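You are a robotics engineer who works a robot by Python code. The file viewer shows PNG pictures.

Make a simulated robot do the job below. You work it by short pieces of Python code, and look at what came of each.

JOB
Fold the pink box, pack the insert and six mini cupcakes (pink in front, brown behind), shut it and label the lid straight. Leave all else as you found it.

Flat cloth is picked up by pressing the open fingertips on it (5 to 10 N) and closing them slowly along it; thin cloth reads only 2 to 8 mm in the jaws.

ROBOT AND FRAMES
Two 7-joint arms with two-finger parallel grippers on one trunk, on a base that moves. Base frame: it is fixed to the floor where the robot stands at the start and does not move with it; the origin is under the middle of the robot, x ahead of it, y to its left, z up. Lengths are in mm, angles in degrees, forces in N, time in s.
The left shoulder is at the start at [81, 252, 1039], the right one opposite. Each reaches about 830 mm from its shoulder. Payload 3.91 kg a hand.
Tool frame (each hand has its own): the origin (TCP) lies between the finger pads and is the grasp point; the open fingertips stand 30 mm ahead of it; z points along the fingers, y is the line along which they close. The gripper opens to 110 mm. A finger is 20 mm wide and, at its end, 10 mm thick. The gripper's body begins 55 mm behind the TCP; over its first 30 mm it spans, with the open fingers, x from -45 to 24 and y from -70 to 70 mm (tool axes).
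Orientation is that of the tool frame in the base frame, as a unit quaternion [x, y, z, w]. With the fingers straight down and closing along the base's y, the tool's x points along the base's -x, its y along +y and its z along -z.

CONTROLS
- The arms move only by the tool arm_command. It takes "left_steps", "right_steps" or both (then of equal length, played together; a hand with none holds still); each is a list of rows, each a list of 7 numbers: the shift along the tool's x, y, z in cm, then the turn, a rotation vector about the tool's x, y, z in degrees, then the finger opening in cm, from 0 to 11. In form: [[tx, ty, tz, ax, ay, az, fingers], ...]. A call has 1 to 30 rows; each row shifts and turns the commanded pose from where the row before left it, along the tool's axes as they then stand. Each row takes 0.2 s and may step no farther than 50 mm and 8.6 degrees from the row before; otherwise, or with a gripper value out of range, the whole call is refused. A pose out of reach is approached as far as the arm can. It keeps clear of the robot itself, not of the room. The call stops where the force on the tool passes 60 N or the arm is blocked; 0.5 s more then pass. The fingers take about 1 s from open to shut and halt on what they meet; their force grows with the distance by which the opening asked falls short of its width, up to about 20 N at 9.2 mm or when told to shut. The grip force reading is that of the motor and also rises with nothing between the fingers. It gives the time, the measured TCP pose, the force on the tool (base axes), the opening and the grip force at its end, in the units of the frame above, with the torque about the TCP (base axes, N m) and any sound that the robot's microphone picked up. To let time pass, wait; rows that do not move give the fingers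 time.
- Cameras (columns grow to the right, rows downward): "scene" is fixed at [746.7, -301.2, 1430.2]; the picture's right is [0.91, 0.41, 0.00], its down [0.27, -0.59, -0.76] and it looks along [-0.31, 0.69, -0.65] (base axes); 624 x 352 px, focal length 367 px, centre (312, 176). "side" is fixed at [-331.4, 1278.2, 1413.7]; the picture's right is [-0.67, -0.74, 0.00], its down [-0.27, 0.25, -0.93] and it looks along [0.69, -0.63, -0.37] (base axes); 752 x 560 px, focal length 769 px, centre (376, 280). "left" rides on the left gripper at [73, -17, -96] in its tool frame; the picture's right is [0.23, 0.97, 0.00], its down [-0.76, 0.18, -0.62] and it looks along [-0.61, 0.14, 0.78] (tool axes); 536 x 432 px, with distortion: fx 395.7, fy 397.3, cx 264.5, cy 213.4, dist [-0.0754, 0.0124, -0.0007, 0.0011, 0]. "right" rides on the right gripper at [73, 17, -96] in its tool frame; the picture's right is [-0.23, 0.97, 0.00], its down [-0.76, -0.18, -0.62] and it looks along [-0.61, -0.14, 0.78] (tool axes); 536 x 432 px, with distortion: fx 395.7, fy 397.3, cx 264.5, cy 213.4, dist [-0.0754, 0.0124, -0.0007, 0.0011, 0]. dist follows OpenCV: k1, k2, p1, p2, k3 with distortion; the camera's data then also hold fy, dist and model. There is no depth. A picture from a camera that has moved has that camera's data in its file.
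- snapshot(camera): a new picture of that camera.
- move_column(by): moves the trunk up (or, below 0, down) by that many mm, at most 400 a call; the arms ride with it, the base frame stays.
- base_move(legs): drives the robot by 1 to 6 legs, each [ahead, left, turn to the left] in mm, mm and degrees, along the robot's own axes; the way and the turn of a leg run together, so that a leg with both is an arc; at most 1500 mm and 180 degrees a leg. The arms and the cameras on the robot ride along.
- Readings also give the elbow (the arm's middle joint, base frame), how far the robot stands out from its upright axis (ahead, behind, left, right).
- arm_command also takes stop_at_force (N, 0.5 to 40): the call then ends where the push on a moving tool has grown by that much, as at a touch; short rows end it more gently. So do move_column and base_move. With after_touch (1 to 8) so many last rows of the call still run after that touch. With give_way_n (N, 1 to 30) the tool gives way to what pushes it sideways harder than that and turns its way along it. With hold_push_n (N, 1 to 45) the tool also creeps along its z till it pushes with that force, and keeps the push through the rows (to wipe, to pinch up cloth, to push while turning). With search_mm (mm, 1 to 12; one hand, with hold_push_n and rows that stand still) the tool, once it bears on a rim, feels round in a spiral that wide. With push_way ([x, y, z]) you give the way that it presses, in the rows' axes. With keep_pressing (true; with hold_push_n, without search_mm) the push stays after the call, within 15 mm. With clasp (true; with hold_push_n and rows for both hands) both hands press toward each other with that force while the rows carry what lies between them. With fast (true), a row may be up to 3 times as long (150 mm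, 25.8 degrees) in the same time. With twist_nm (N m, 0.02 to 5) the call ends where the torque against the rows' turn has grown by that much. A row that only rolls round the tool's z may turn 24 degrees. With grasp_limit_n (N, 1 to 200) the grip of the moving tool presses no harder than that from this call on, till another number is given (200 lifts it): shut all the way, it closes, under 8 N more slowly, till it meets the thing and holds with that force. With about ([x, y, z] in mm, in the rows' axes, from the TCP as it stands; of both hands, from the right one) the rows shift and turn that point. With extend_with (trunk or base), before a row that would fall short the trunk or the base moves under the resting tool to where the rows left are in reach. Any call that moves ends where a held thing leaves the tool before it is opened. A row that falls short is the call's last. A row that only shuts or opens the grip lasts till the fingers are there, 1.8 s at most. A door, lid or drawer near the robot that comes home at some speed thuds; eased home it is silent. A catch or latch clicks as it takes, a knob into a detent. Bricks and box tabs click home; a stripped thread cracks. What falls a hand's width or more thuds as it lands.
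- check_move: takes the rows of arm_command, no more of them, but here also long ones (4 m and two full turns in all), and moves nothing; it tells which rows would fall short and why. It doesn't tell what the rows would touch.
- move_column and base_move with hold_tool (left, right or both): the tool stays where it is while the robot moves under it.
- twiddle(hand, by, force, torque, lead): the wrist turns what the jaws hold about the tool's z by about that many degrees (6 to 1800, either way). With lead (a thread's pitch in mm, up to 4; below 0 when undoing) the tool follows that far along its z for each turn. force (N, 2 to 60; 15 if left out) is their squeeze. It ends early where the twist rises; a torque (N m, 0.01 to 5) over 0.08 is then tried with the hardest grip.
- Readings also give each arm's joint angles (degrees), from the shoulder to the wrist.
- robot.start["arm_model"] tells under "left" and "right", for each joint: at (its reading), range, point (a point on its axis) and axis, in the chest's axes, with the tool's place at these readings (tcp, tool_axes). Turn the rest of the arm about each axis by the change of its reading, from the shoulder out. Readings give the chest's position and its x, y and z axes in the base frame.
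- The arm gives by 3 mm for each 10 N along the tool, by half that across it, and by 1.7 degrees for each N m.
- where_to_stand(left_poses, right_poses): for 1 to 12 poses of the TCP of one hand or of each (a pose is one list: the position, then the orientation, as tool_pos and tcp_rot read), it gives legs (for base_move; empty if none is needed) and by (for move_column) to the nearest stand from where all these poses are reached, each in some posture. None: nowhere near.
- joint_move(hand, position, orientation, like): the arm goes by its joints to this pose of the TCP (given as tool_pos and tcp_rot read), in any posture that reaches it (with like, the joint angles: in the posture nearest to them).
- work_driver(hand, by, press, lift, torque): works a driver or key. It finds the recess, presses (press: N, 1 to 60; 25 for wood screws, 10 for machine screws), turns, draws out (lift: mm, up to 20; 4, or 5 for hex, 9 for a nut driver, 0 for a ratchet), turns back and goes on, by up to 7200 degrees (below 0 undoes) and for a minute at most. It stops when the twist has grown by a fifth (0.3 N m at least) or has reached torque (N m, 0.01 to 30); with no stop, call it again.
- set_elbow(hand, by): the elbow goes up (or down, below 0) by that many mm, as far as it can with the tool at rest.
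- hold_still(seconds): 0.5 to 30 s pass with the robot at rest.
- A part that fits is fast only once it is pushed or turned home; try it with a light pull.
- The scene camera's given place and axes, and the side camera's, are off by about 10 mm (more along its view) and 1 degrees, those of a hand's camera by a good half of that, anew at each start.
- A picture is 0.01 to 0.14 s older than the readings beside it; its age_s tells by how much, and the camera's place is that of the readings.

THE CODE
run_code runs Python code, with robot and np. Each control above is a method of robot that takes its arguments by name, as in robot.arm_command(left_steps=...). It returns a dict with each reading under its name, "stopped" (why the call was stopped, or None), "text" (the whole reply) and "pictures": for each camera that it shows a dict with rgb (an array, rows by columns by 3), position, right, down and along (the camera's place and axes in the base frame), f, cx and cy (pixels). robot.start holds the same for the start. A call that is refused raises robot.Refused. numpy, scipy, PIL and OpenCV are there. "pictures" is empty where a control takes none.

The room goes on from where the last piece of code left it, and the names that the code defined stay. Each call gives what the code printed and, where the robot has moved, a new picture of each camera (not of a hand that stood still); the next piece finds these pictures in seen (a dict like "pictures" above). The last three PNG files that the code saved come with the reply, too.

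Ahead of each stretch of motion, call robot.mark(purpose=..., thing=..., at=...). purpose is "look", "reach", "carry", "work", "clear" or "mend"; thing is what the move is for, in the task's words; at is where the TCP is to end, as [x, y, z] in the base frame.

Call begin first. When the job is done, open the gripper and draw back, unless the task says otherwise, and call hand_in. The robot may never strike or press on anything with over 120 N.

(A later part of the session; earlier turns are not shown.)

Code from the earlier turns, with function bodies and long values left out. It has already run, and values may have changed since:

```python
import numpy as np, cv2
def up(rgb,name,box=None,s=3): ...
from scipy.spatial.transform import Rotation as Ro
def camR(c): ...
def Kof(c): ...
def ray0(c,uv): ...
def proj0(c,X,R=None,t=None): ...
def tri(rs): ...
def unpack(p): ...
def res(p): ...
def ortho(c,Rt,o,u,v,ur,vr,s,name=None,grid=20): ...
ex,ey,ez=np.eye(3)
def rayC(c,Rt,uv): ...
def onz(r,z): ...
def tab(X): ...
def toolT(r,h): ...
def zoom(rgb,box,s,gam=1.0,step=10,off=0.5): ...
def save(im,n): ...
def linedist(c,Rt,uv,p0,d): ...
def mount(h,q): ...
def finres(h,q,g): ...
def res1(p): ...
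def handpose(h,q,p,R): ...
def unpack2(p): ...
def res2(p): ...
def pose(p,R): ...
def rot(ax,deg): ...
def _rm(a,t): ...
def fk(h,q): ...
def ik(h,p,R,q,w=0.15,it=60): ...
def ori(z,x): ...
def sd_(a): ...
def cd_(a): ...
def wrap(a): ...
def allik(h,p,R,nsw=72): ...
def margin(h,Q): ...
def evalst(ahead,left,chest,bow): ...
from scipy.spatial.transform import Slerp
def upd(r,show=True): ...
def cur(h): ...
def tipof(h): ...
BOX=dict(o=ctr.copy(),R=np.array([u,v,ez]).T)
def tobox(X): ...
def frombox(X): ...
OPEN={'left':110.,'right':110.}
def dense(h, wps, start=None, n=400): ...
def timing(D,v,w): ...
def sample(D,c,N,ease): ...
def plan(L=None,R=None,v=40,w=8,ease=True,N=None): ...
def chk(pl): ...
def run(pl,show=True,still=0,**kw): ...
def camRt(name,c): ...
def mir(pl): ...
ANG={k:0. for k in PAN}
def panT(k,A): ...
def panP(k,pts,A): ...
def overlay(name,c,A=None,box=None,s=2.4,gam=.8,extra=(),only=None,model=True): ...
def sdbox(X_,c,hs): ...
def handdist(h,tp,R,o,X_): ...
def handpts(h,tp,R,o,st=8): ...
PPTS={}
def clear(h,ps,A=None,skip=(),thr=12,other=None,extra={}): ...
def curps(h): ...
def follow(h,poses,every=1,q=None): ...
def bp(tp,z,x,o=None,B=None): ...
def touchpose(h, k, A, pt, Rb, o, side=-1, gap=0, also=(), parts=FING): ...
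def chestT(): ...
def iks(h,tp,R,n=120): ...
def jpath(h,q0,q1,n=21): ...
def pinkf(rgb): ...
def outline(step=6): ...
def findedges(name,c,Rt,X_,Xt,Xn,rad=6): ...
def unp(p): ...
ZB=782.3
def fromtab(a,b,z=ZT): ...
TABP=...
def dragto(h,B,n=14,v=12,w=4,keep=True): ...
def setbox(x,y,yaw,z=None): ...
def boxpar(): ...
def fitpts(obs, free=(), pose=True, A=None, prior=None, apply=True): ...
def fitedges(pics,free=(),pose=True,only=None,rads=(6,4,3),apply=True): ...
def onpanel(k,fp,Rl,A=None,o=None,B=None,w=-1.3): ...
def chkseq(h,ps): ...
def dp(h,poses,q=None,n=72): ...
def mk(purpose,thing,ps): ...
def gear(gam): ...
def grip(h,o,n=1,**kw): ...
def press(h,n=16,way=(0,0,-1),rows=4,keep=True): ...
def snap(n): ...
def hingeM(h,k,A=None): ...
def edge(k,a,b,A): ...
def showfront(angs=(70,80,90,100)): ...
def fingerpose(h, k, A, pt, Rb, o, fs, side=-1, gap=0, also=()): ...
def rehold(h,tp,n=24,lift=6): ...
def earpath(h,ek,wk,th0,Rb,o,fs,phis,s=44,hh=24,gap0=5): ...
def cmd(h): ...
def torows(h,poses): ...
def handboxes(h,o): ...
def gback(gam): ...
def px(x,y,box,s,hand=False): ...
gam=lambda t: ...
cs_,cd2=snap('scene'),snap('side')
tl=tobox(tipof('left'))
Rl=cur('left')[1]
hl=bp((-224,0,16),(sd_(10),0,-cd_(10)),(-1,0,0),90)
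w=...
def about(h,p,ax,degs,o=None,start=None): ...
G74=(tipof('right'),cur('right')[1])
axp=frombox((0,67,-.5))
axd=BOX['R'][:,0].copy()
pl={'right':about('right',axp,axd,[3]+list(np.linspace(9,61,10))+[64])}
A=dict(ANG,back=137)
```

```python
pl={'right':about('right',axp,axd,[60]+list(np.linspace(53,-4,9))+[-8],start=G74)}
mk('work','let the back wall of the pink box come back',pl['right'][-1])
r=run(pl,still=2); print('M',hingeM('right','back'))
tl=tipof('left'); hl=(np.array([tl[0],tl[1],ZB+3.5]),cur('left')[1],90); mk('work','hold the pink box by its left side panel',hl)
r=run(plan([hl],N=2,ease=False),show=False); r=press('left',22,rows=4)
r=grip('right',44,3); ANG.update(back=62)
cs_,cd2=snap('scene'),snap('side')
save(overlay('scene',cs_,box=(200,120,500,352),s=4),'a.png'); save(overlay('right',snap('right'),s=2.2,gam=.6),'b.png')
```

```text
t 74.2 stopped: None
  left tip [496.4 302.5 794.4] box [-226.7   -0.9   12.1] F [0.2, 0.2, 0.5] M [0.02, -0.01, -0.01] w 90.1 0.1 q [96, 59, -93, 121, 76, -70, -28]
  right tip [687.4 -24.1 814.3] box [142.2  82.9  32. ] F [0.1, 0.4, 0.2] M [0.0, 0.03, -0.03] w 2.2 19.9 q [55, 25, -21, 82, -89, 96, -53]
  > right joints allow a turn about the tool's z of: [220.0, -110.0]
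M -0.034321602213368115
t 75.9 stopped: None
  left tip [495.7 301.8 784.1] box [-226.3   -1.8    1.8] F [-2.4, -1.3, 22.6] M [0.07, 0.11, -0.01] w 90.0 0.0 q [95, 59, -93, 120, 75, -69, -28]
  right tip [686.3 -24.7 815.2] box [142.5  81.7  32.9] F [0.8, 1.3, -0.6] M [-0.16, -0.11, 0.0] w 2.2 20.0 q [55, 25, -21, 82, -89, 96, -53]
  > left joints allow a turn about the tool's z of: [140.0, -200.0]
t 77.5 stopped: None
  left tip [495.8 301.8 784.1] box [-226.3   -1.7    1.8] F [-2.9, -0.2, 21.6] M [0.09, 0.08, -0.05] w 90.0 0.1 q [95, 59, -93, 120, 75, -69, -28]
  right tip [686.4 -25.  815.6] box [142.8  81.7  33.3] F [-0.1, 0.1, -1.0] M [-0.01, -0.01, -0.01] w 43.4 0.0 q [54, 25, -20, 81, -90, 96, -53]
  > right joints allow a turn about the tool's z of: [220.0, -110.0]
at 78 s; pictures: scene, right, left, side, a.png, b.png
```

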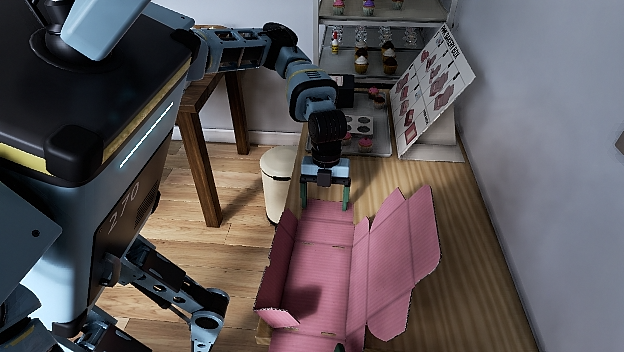

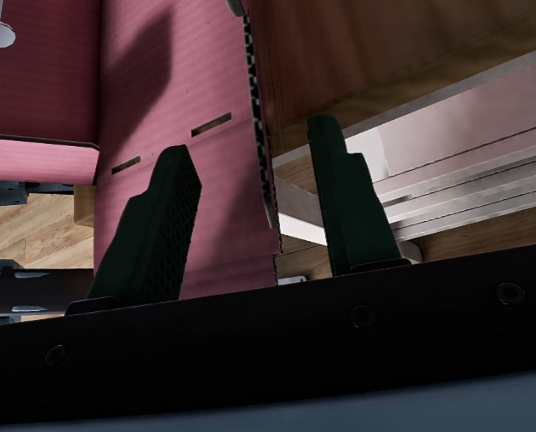

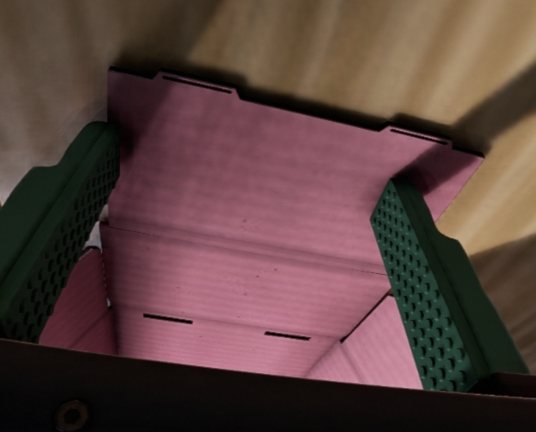

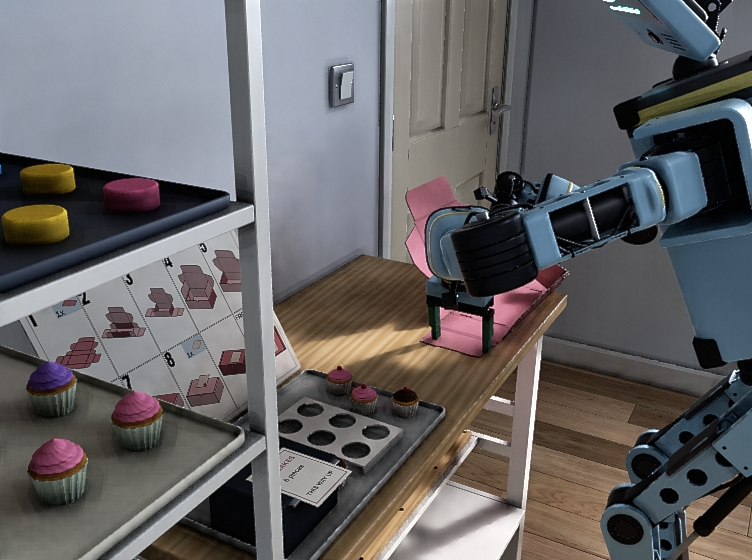

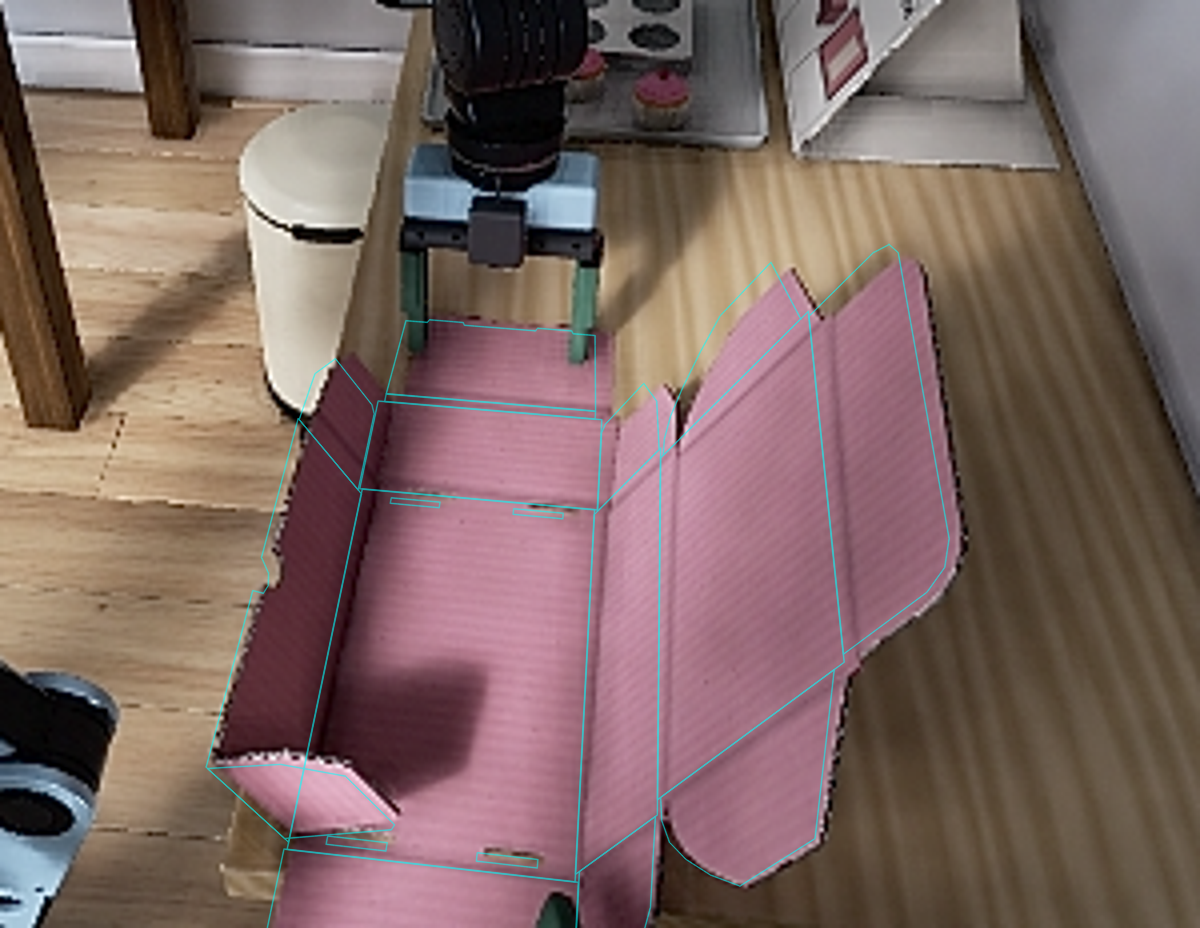

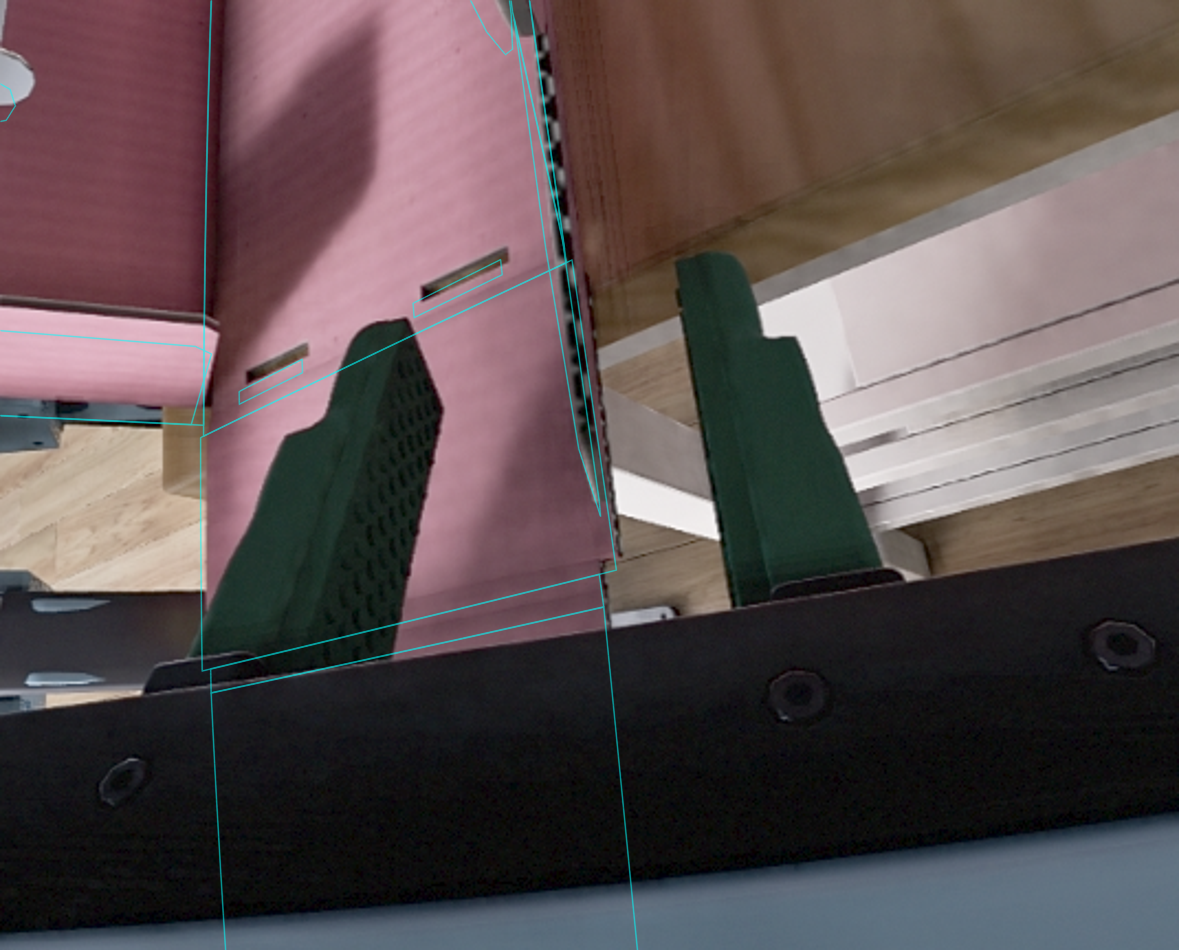

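```python
fitpts([('scene',cs_,'base',(101,35),px(510,857,(200,120),4)),('scene',cs_,'base',(-101,35),px(555,509,(200,120),4)),('scene',cs_,'base',(-101,-35),px(432,495,(200,120),4)),('scene',cs_,'lid',(-97,263),px(831,317,(200,120),4)),('scene',cs_,'flR',(156.5,238),px(823,842,(200,120),4))],free=['back'])
fitedges([('scene',cs_),('side',cd2)],free=['back','lid','front'],only=['lid','tuck','flL','flR','beL','outL','inL','outR','front','feL'],rads=(4,3))
def wallR(wk,th,z,x): return panT(wk,dict(ANG,**{wk:th}))[0]@ori(z,x)
th0=ANG['back']; Rnow=panT('back',ANG)[0].T@BOX['R'].T@cur('right')[1]; print(Rnow.round(2).tolist())
Rend=ori((-.5,-.55,-.67),(0,1,0))
def Rb(ph): return panT('back',dict(ANG,back=th0))[0]@Slerp([0,1],Ro.from_matrix([Rnow,Rend]))(np.interp(ph,[0,70,165],[0,.1,1])).as_matrix()
fs=1 if Rnow[2,1]<0 else -1; print(fs)
def earpath(h,ek,wk,th0,Rb,o,fs,phis,s=44,hh=24,gap0=5):
    sg=1 if ek[-1]=='R' else -1; sv=-1 if wk=='front' else 1; out=[];As=[]
    for ph in phis:
        A=dict(ANG); A[wk]=th0+(0 if ph==0 else 4*cd_(ph)); A[ek]=ph; R_=Rb(ph) if callable(Rb) else Rb; o_=o(ph) if callable(o) else o
        pt=(sg*(104+s),sv*(66.5+hh))
        out.append(fingerpose(h,ek,A,pt,R_,o_,fs,gap=gap0 if ph==0 else 0)); As.append(A)
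    return out,As
ps,As=earpath('right','beR','back',th0,Rb,lambda ph:np.interp(ph,[0,60,90,120],[44,40,20,8]),fs,(0,20,40,60,80,100,120,140,155,170),s=42,hh=25,gap0=2)
for p_,A in zip(ps,As): print(A['beR'],round(A['back']),tobox(p_[0]),clear('right',p_,A,other=curps('left')))
pl=plan(None,ps,v=14,w=6); print(len(pl['right'])); chk(pl)
```

```text
box [569.6  92.1 -74.4] tab [103.7 118. ] yaw/table -3.2 {'back': np.float64(61.1)} res [ 0.5 -0.7 -0.3  0.4 -0.2  0.4  0.2 -0.  -0.3  0.2]
box [568.7  91.7 -74.2] tab [102.7 117.9] yaw/table -3.0 {'back': np.float64(60.1), 'lid': np.float64(1.6), 'front': np.float64(63.3)} [166, 88] med res 0.15
[[-0.58, -0.03, -0.81], [0.81, 0.12, -0.58], [0.12, -0.99, -0.05]]
1
0 60 [146.8  64.6  26.2] ['fin+/beR 3']
20 64 [146.4  47.7  35.6] ['tip+/beR 1']
40 63 [142.   37.   41.2] ['tip+/beR 1']
60 62 [132.   27.4  46.8] ['tip+/beR 1']
80 61 [117.   27.4  48.7] ['tip+/beR 1']
100 59 [100.5  31.3  48.5] ['tip-/beR -0']
120 58 [85.4 38.5 46. ] ['tip+/beR 1']
140 57 [71.1 46.3 42.1] ['tip+/beR 1']
155 56 [62.6 54.2 37.6] ['tip+/beR 1']
170 56 [56.9 62.8 32.1] ['tip+/back 10', 'tip+/beR 1']
15
check: every row is in reach
at 78 s; pictures: scene, side
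```

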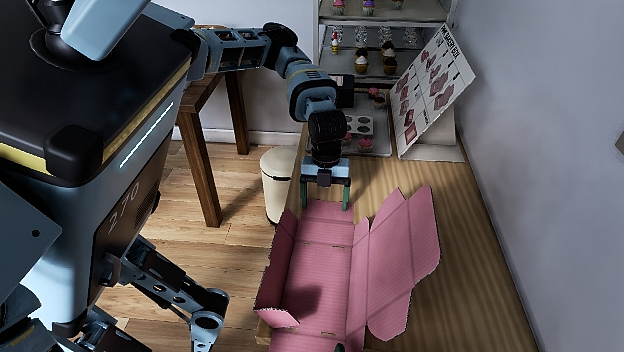

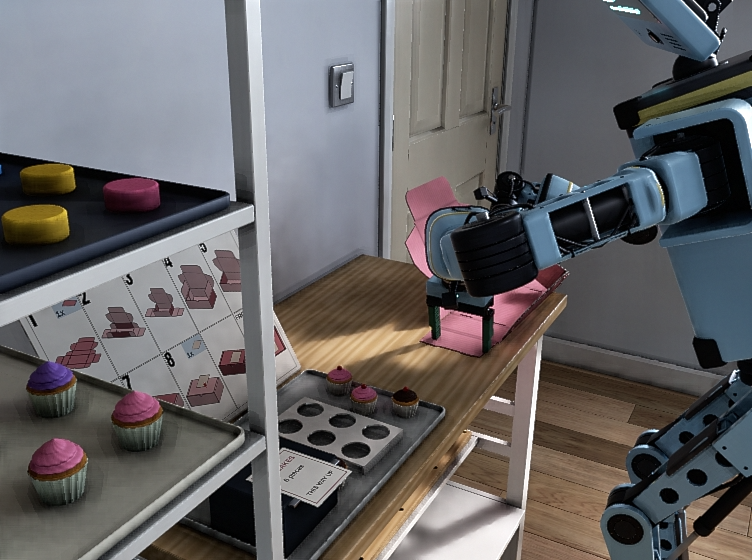

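```python
ps=[];As=[]
for ph,hh in zip((0,20,40,60,80,100,120,140,155,169),(28,26,24,22,20,19,18,17,17,17)):
    a,b=earpath('right','beR','back',th0,Rb,lambda ph:np.interp(ph,[0,60,90,120],[44,40,20,8]),fs,(ph,),s=43,hh=hh,gap0=2); ps+=a;As+=b
print([clear('right',p_,A,skip=('beR',),thr=8) for p_,A in zip(ps,As)])
pl=plan(None,ps,v=14,w=6); mk('work','fold in the back right ear of the pink box',ps[-1])
r=run(pl,still=2); A=As[-1]; print('M',hingeM('right','beR',A))
save(overlay('right',snap('right'),A,s=2.2,gam=.55),'a.png');save(overlay('left',snap('left'),A,box=(100,250,450,400),s=3.5,gam=.7),'b.png')
```

```text
[[], [], [], [], [], [], [], [], [], []]
t 81.0 stopped: None
  left tip [496.2 301.9 784.1] box [-222.   -12.5    1.8] F [-2.4, -0.4, 23.0] M [0.08, 0.15, 0.09] w 90.0 0.0 q [95, 59, -93, 120, 75, -69, -28]
  right tip [641.6  53.2 808. ] box [56.9 59.6 25.7] F [-0.9, -0.8, 0.6] M [-0.01, -0.01, -0.01] w 9.5 0.3 q [43, 16, -31, 118, -145, 87, 18]
  > right joints allow a turn about the tool's z of: [180.0, -300.0]
M -0.04614234514914233
at 81 s; pictures: scene, right, side, a.png, b.png
```

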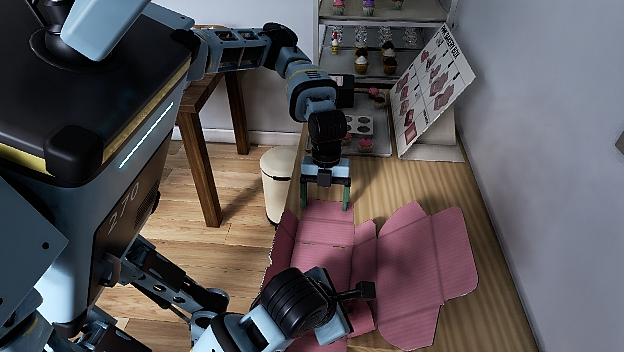

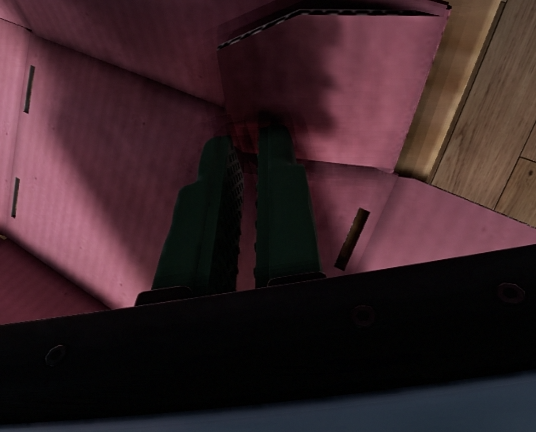

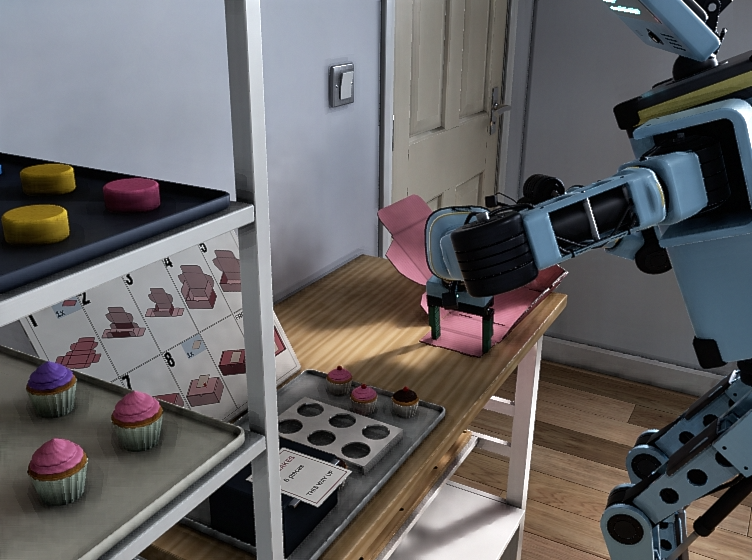

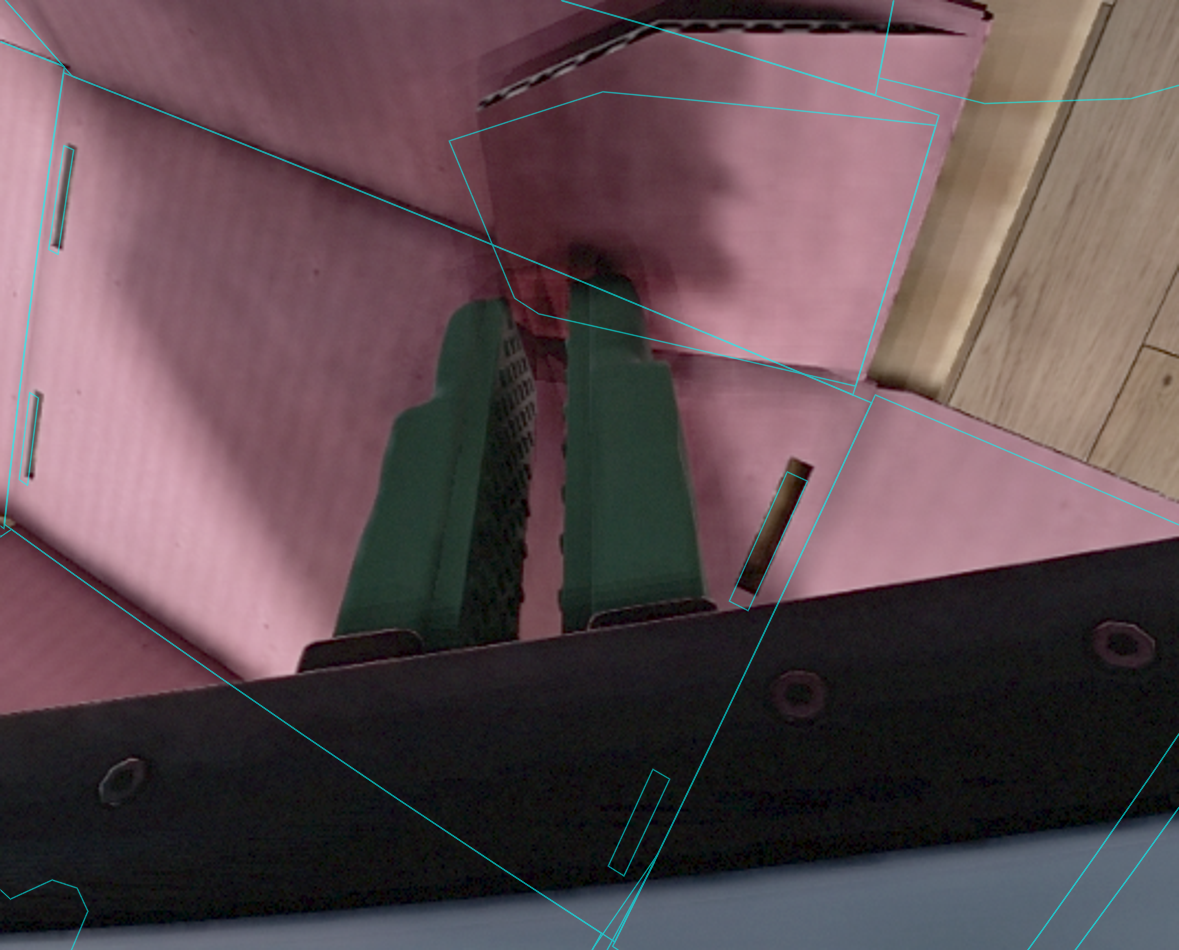

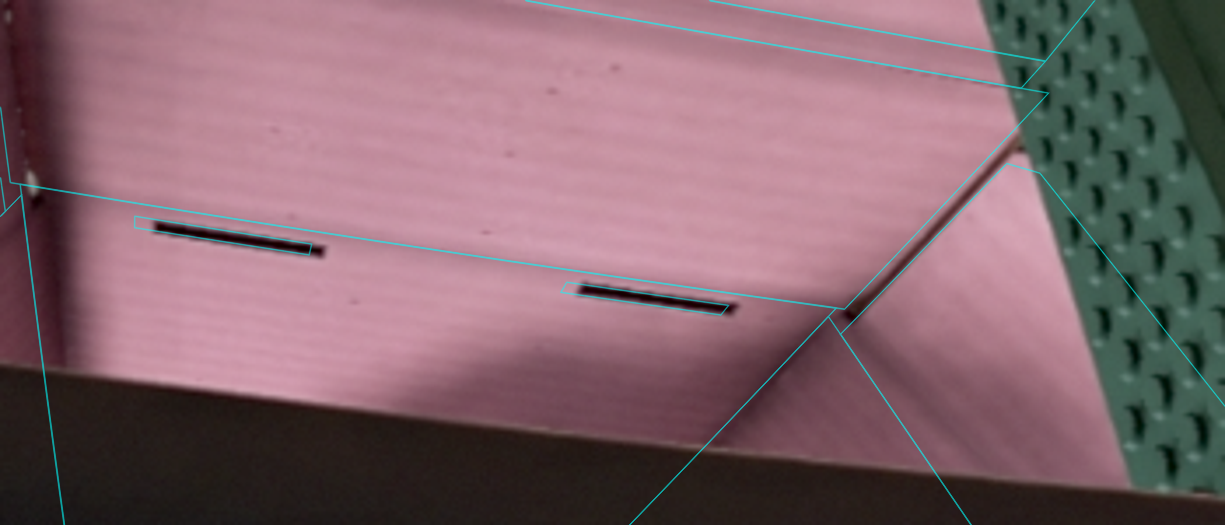

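```python
c=seen['right']; H_=lambda x,y:px(x,y,(0,0),2.2,True)
ANG.update(back=45,beR=160)
fitpts([('right',c,'base',(101,49),H_(801,463)),('right',c,'base',(101,21),H_(746,591)),('right',c,'base',(-101,49),H_(69,147)),('right',c,'base',(-101,-49),H_(29,477)),
 ('right',c,'beR',(167,116),H_(479,105)),('right',c,'beR',(142,130),H_(656,22)),('right',c,'back',(104,134.5),H_(988,12))],free=['back','beR'])
```

```text
box [570.6  91.3 -73.8] tab [104.4 116.9] yaw/table -2.6 {'back': np.float64(44.3), 'beR': np.float64(161.3)} res [ 1.9  1.2  0.3  2.6  0.6 -1.6 -1.4  1.5 -3.7 -1.2 -1.6 -1.1  2.1  0.3]
at 81 s; pictures: none, as the robot has not moved
```

```python
t1=tobox(tipof('right')); Rr=cur('right')[1]; n_=panT('back',ANG)[0][:,2]
hr=bp((38,0,9),(-sd_(15),0,-cd_(15)),(-1,0,0),30); sl=Slerp([0,1],Ro.from_matrix([Rr,hr[1]]))
r=run({'right':[(frombox(t1-4*n_),Rr,9.5),(frombox(t1-6*n_),Rr,9.5)]},show=False)
w=[(frombox(t1+[6,-14,22]),sl(.1).as_matrix(),10),(frombox((70,25,82)),sl(.35).as_matrix(),14),(frombox((45,4,55)),sl(.8).as_matrix(),26),hr]
ANG.update(back=52,beR=84); pl=plan(None,w,v=22,w=8); chk(pl); print([clear('right',p_,other=curps('left')) for p_ in pl['right']])
mk('work','hold the pink box floor down',hr)
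r=run(pl,show=False); r=press('right',20,rows=5)
cs_,cd2=snap('scene'),snap('side')
save(overlay('scene',cs_,box=(200,120,500,352),s=4),'a.png'); save(overlay('right',snap('right'),s=2.2,gam=.6),'b.png')
```

```text
check: every row is in reach
[['fin+/beR 4'], ['fin+/beR 10'], [], [], [], [], [], [], [], [], ['tip-/base 8', 'body2/feR 11', 'tip-/table 9']]
t 86.5 stopped: None
  left tip [496.2 301.9 784.1] box [-223.   -12.9    1.8] F [-0.8, 0.3, 22.9] M [0.05, 0.12, 0.09] w 90.0 0.1 q [95, 59, -93, 119, 75, -69, -28]
  right tip [580.7  55.2 785.8] box [37.5 -0.4  3.5] F [-2.0, -2.0, 19.3] M [-0.1, 0.04, -0.04] w 29.8 0.1 q [64, 22, -57, 111, -128, 96, -20]
  > right joints allow a turn about the tool's z of: [220.0, -170.0]
at 87 s; pictures: scene, right, side, a.png, b.png
```

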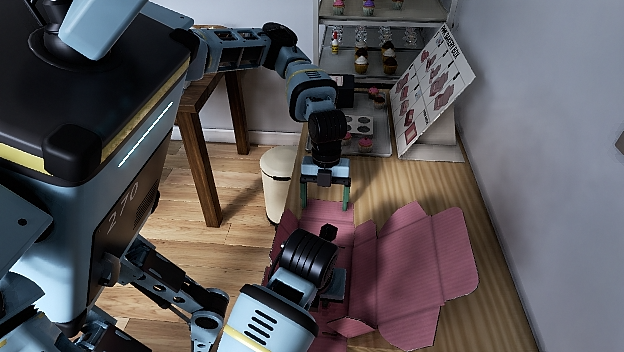

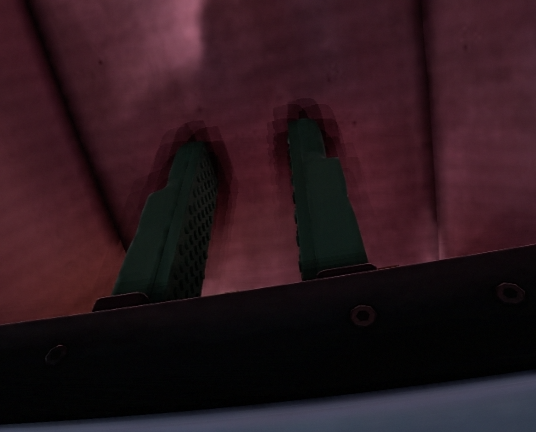

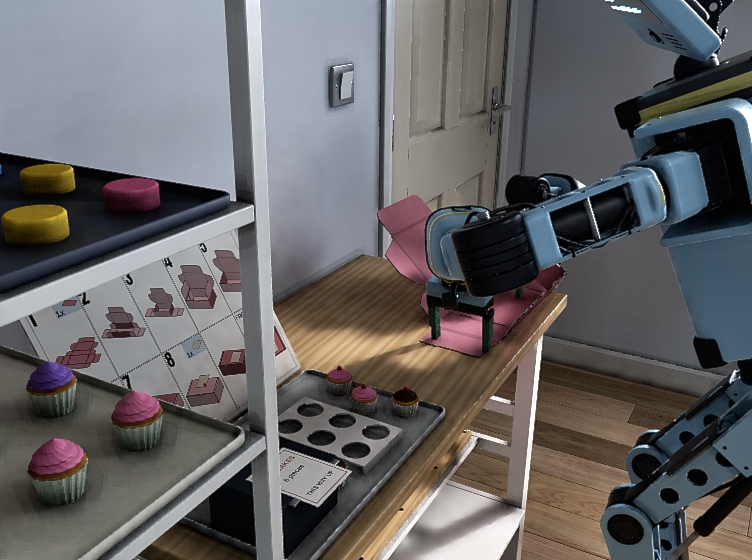

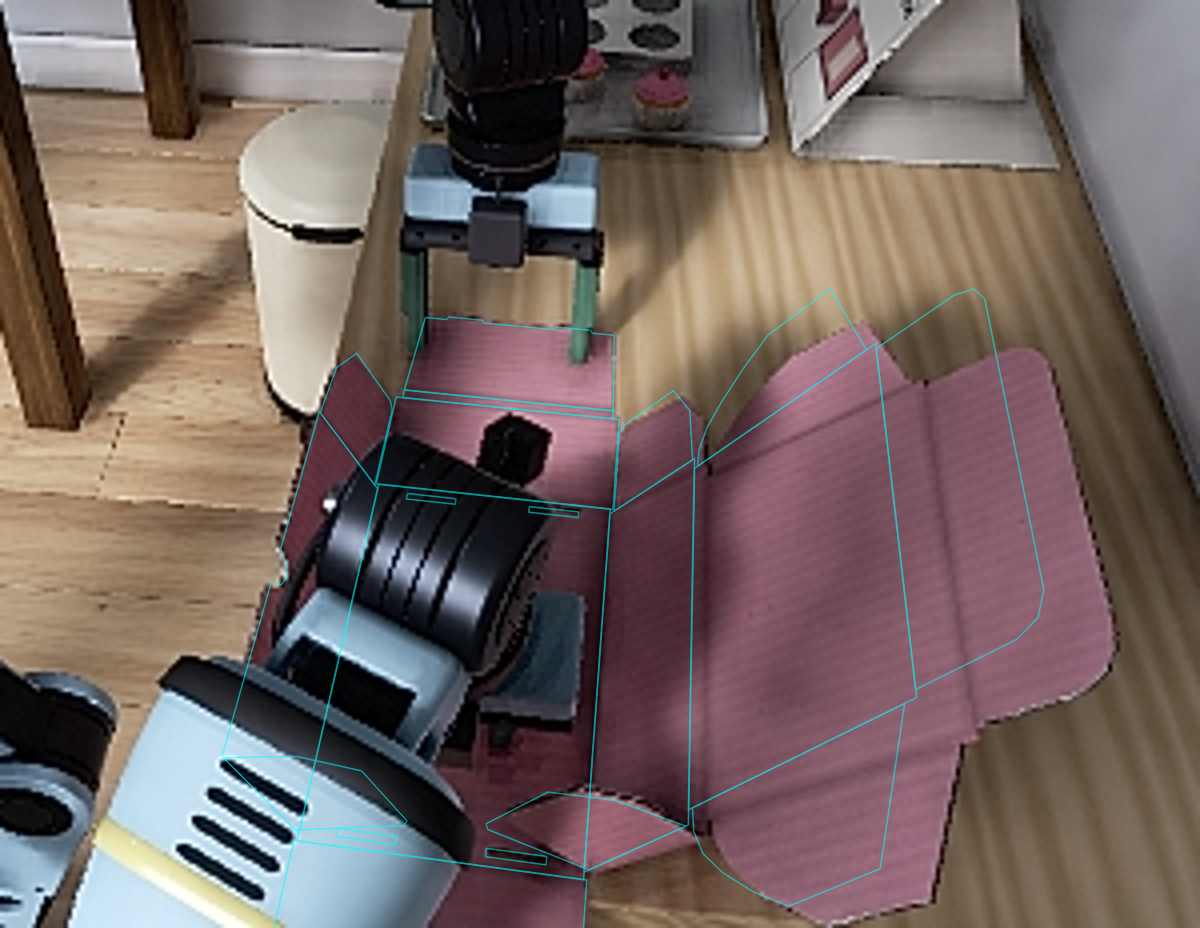

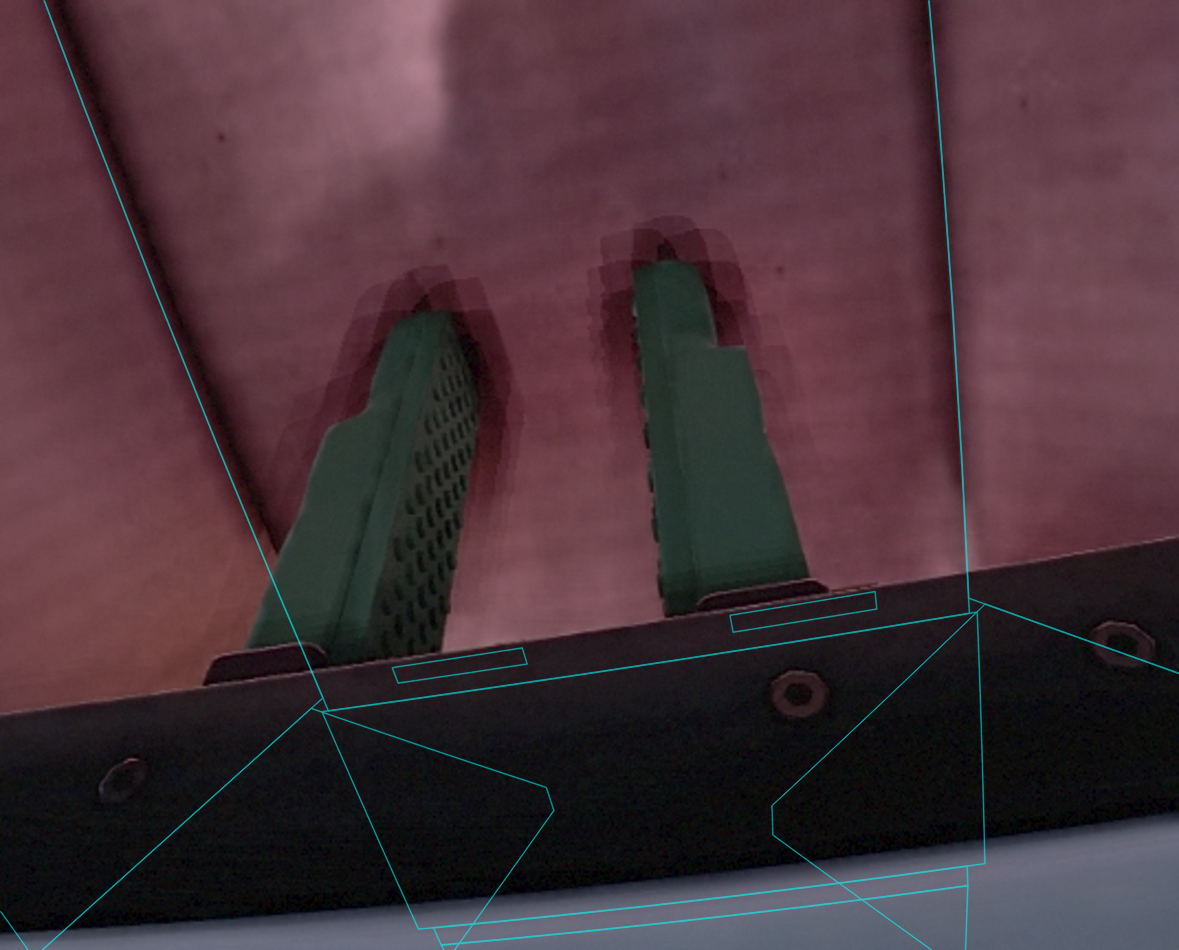

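```python
ANG.update(back=44)
fitedges([('scene',cs_),('side',cd2)],free=['back','lid','front'],only=['lid','tuck','flL','flR','beL','outL','inL','front','feL'],rads=(5,3))
Rl=BOX['R'].T@cur('left')[1]; print(Rl.round(2).tolist())
RbF=ori((.42,.22,-.88),(-1,0,0)); fsF=1 if RbF[1,1]<0 else -1
def earposes(h,ek,wk,ths,Rb,o,fs,phis,hhs,s=43):
    sg=1 if ek[-1]=='R' else -1; sv=-1 if wk=='front' else 1; out=[];As=[]
    for ph,th,hh in zip(phis,ths,hhs):
        A=dict(ANG); A[wk]=th; A[ek]=ph; R_=Rb(ph) if callable(Rb) else Rb
        out.append(fingerpose(h,ek,A,(sg*(104+s),sv*(66.5+hh)),R_,o(ph),fs,gap=4 if ph==0 else 0)); As.append(A)
    return out,As
t_=ANG['front']; phis=(0,20,40,60,80,100,120,140,156,171)
ps,As=earposes('left','feL','front',np.array([0,1,2,2,1,0,0,-1,-2,-3])+t_,RbF,lambda ph:np.interp(ph,[0,70,120],[84,60,30]),fsF,phis,(24,23,22,21,20,19,18,17,17,17))
for p_,A in zip(ps,As): print(A['feL'],round(A['front']),tobox(p_[0]),clear('left',p_,A,other=curps('right')))
tl=tobox(tipof('left'))
w0=[(frombox(tl+[0,0,12]),cur('left')[1],90),(frombox((-205,-42,32)),Slerp([0,1],Ro.from_matrix([cur('left')[1],ps[0][1]]))(.6).as_matrix(),88),(ps[0][0]+BOX['R']@[-32,-3,2],ps[0][1],85)]
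pl0=plan(w0+ps[:1],v=22,w=7); print([clear('left',p_,skip=('inL','table','topL')) for p_ in pl0['left']])
print(chkseq('left',w0+ps))
```

```text
box [570.5  91.9 -73.8] tab [104.5 117.5] yaw/table -2.6 {'back': np.float64(42.4), 'lid': np.float64(0.4), 'front': np.float64(63.1)} [146, 87] med res 0.16
[[-0.99, -0.02, 0.17], [-0.02, 1.0, 0.01], [-0.17, 0.0, -0.99]]
0 63 [-147.   -49.1   24. ] ['fin-/feL 5', 'tip-/table 11']
20 64 [-148.6  -31.4   32.7] ['fin-/feL 1']
40 65 [-145.   -20.4   37.3] ['tip-/feL 1']
60 65 [-136.   -11.5   41.1] ['tip-/feL 1']
80 64 [-123.2   -8.    43.4] ['tip-/feL 1']
100 63 [-107.4  -10.4   43.3] ['tip-/feL 1']
120 63 [-92.5 -16.9  40.4] ['tip-/feL 1']
140 62 [-76.9 -24.5  36.1] ['tip-/feL 1']
156 61 [-67.6 -34.3  31.4] ['tip-/feL 1']
171 60 [-62.6 -43.7  26.4] ['tip-/front 9', 'tip-/feL 1']
[[], [], [], [], [], ['fin-/feL 9'], ['fin-/feL 5']]
every row is in reach
at 87 s; pictures: scene, side
```

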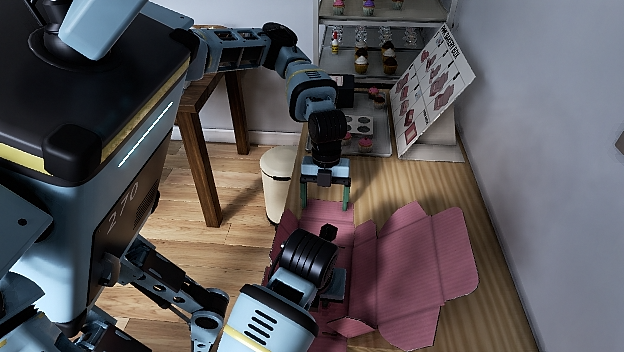

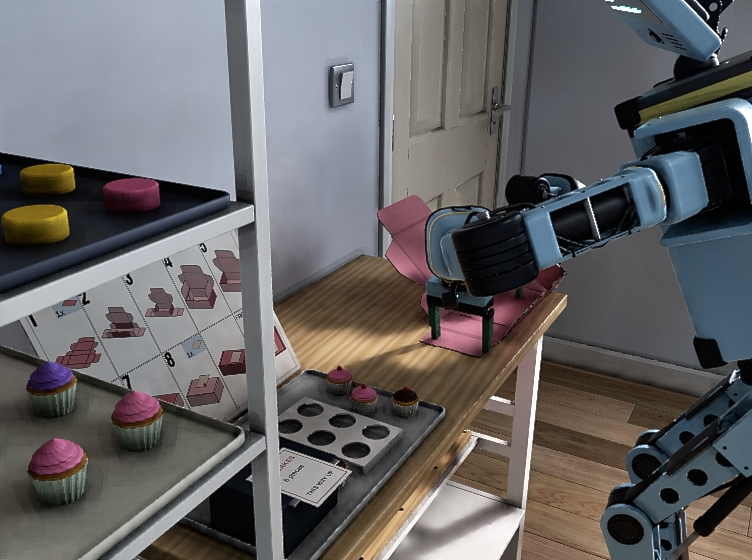

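```python
pl1=plan(w0+ps,v=15,w=6); print(len(pl1['left']))
mk('work','fold in the front left ear of the pink box',ps[-1])
r=run(pl1,still=1); A=As[-1]
c=snap('left'); save(overlay('left',c,A,s=2.2,gam=.55),'a.png')
```

```text
18
t 90.5 stopped: None
  left tip [509.7 140.1 807.8] box [-63.2 -44.9  25.5] F [0.0, 1.2, 3.1] M [-0.02, 0.03, 0.0] w 29.6 0.1 q [87, 46, -91, 133, 49, -62, -4]
  right tip [580.9  55.3 785.8] box [38.1 -0.3  3.5] F [-2.7, -3.5, 19.6] M [-0.11, 0.08, -0.09] w 29.8 0.1 q [64, 22, -57, 111, -128, 96, -20]
  > left joints allow a turn about the tool's z of: [220.0, -240.0]
at 91 s; pictures: scene, left, side, a.png
```

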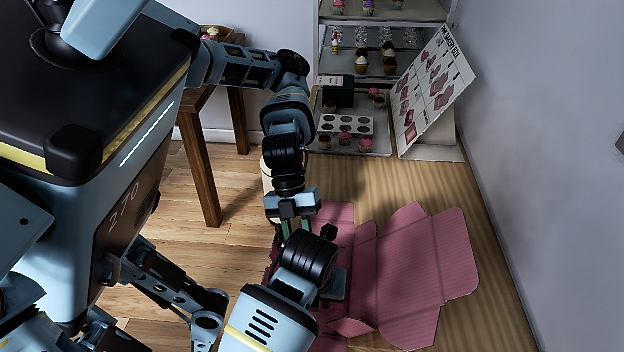

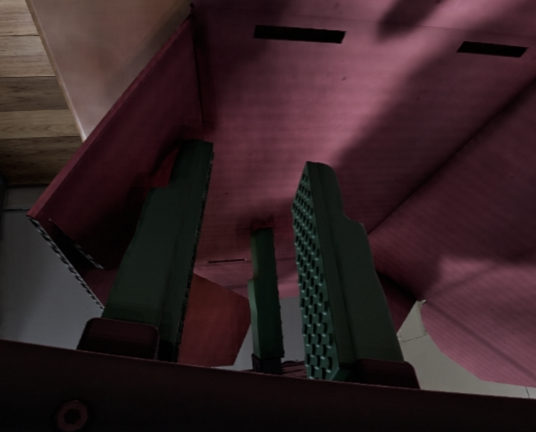

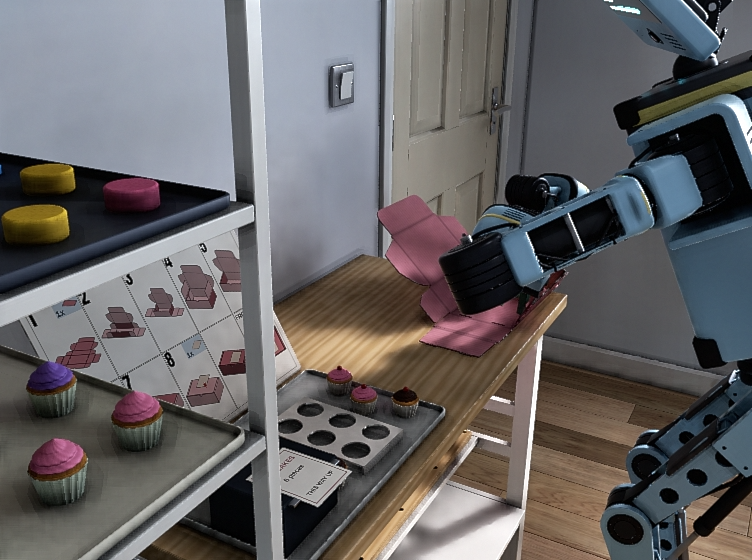

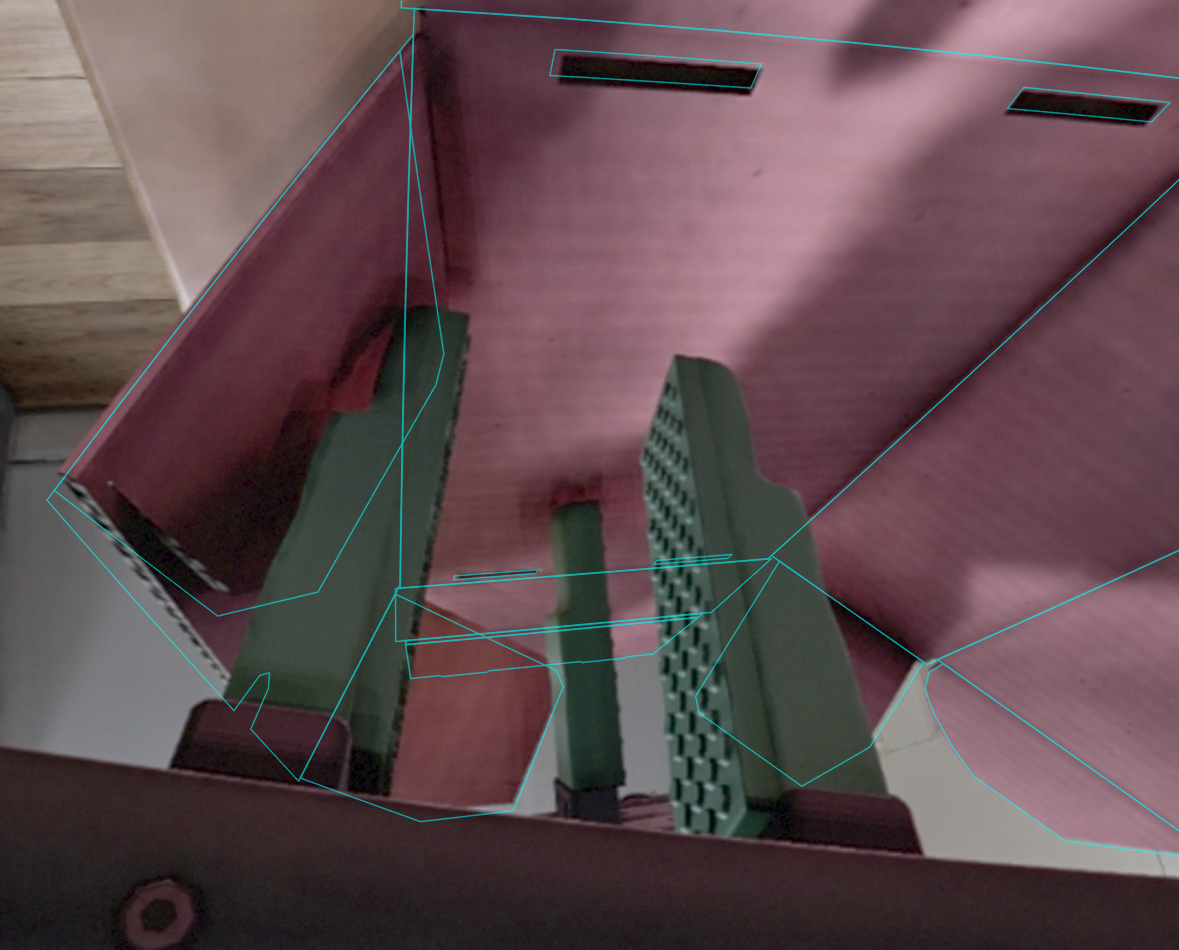

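```python
ANG.update(front=62,feL=85)
def mindist(h,ps,A,skip=(),parts=None):
    X_=np.vstack([frombox(panP(k,PPTS[k],A)) for k in PPTS if k not in skip]+([TABP] if 'table' not in skip else []))
    d=handdist(h,*ps,X_); return min(v_.min() for k,v_ in d.items() if parts is None or k in parts)
res_=[]
for lean in (40,50,60):
  for bk in (0,15,30):
    for roll in (-60,-30,0,30):
        Rb=rot(ex,-bk)@ori((sd_(lean),0,-cd_(lean)),(-1,0,0))@rot(ez,roll)
        p_=fingerpose('left','beL',ANG,(-(104+48),66.5+38),Rb,44,1,gap=3)
        ft=tobox(p_[0]+27*p_[1][:,1]); depth=(ft-panP('beL',[(-152,104.5)],ANG)[0])@panT('beL',ANG)[0][:,2]
        Q,E,L=iks('left',p_[0],p_[1],36); k=Q[:,5]<0
        res_.append((round(mindist('left',p_,ANG,skip=('beL',)),0),lean,bk,roll,round(depth),round(mindist('left',p_,ANG,skip=('table',),parts=('tip-','fin-','body'))),round(L),round(margin('left',Q[k]).max()) if k.any() else -1))
for a in sorted(res_)[::-1][:14]: print([float(x) for x in a])
```

```text
[11.0, 60.0, 30.0, -60.0, -18.0, 13.0, 576.0, 33.0]
[11.0, 40.0, 30.0, -30.0, -17.0, 26.0, 565.0, 33.0]
[10.0, 50.0, 30.0, -30.0, -16.0, 29.0, 563.0, 34.0]
[9.0, 60.0, 30.0, -30.0, -15.0, 31.0, 563.0, 34.0]
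[9.0, 50.0, 30.0, -60.0, -20.0, 8.0, 577.0, 32.0]
[9.0, 50.0, 15.0, -30.0, -18.0, 29.0, 526.0, 46.0]
[9.0, 40.0, 30.0, 0.0, -16.0, 30.0, 561.0, 34.0]
[8.0, 60.0, 15.0, -30.0, -16.0, 32.0, 533.0, 44.0]
[8.0, 60.0, 15.0, -60.0, -19.0, 18.0, 543.0, 43.0]
[8.0, 50.0, 30.0, 0.0, -16.0, 30.0, 560.0, 34.0]
[8.0, 50.0, 15.0, -60.0, -21.0, 14.0, 537.0, 45.0]
[8.0, 40.0, 15.0, -30.0, -20.0, 24.0, 522.0, 46.0]
[7.0, 60.0, 0.0, -60.0, -19.0, 24.0, 512.0, 48.0]
[7.0, 50.0, 0.0, -60.0, -22.0, 17.0, 499.0, 54.0]
at 91 s; pictures: none, as the robot has not moved
```

```python
R0_=rot(ex,-25)@ori((sd_(45),0,-cd_(45)),(-1,0,0))@rot(ez,-25); R1_=ori((.45,.1,-.88),(-1,0,0)); slb=Slerp([0,1],Ro.from_matrix([R0_,R1_]))
RbB=lambda ph:slb(np.interp(ph,[0,50,160],[0,.15,1])).as_matrix()
t_=ANG['back']
ps,As=earposes('left','beL','back',np.array([0,3,5,5,3,2,1,0,-1,-2])+t_,RbB,lambda ph:np.interp(ph,[0,60,90,125],[44,40,20,4]),1,phis,(38,33,28,24,21,19,18,17,16,16),s=45)
for p_,A in zip(ps,As): print(A['beL'],round(A['back']),tobox(p_[0]),clear('left',p_,A,other=curps('right')))
tl=tobox(tipof('left')); Rl=cur('left')[1]; sl=Slerp([0,1],Ro.from_matrix([Rl,ps[0][1]])); p0=tobox(ps[0][0])
w0=[(frombox(tl+[-10,20,20]),sl(.05).as_matrix(),26),(frombox((-110,6,62)),sl(.25).as_matrix(),20),(frombox((-180,45,55)),sl(.65).as_matrix(),34),(frombox(p0+[-38,4,12]),ps[0][1],44)]
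pl0=plan(w0+ps[:1],v=18,w=7); print([clear('left',p_,other=curps('right')) for p_ in pl0['left']])
print(chkseq('left',w0+ps))
```

```text
0 42 [-140.9   88.2   29.6] ['tip+/beL 5', 'tip+/table 9']
20 45 [-141.6   65.3   44.7] ['tip+/beL 1']
40 47 [-137.1   49.6   50.2] ['tip+/beL 1']
60 47 [-129.    37.3   53. ] ['tip+/beL 1']
80 45 [-118.1   34.6   51.8] ['tip+/beL 1']
100 44 [-103.6   35.8   49.5] ['tip+/beL 1']
120 43 [-87.5  42.   44.8] ['tip+/beL 1']
140 42 [-73.3  49.2  36.6] ['tip+/beL 1']
156 41 [-65.   56.2  27.4] ['tip+/beL 1']
171 40 [-60.4  63.9  18.8] ['tip+/back 7', 'tip+/beL 1']
[['fin-/feL 10'], ['fin-/feL 9'], ['fin-/feL 6'], ['fin-/feL 1'], ['tip-/feL 5'], [], [], [], [], [], [], [], [], [], ['tip+/beL 12'], ['tip+/beL 8', 'tip+/table 10'], ['tip+/beL 5', 'tip+/table 9']]
every row is in reach
at 91 s; pictures: scene, side
```

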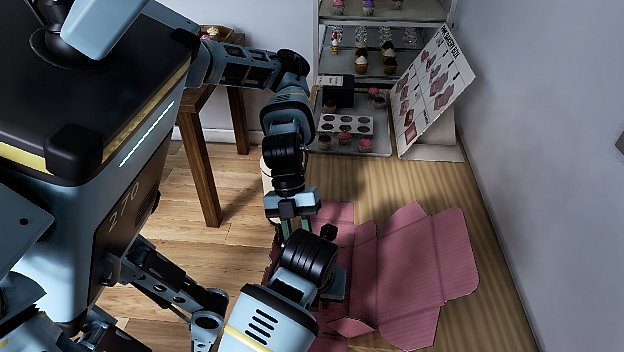

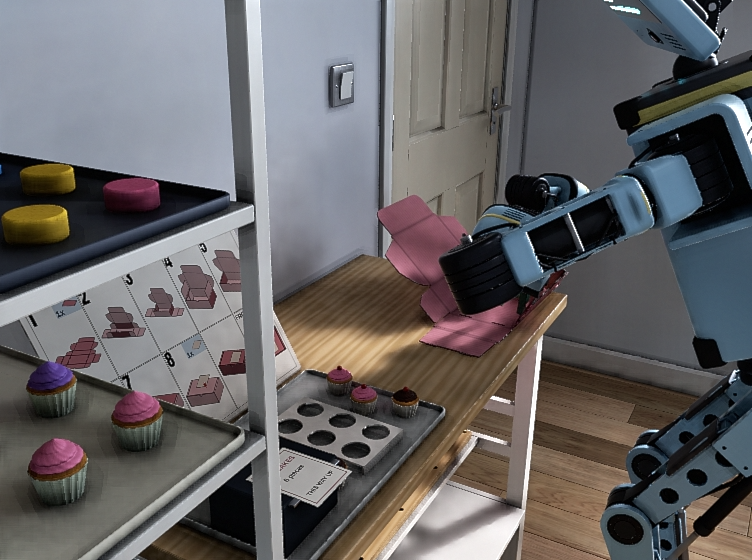

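```python
mk('reach','back left ear of the pink box',ps[0])
r=run(plan(w0+ps[:1],v=22,w=8))
save(overlay('left',snap('left'),s=2.2,gam=.55),'a.png')
```

```text
t 94.8 stopped: None
  left tip [616.9 252.2 810. ] box [-140.9   89.3   27.7] F [-0.3, 0.3, -0.3] M [-0.01, 0.01, 0.02] w 44.4 0.2 q [88, 39, -80, 72, 124, -75, -36]
  right tip [581.   55.3 785.8] box [38.1 -0.2  3.5] F [-2.8, -2.8, 20.2] M [-0.13, 0.06, -0.06] w 29.8 0.1 q [64, 22, -57, 111, -128, 96, -20]
  > left joints allow a turn about the tool's z of: [140.0, -230.0]
at 95 s; pictures: scene, left, side, a.png
```

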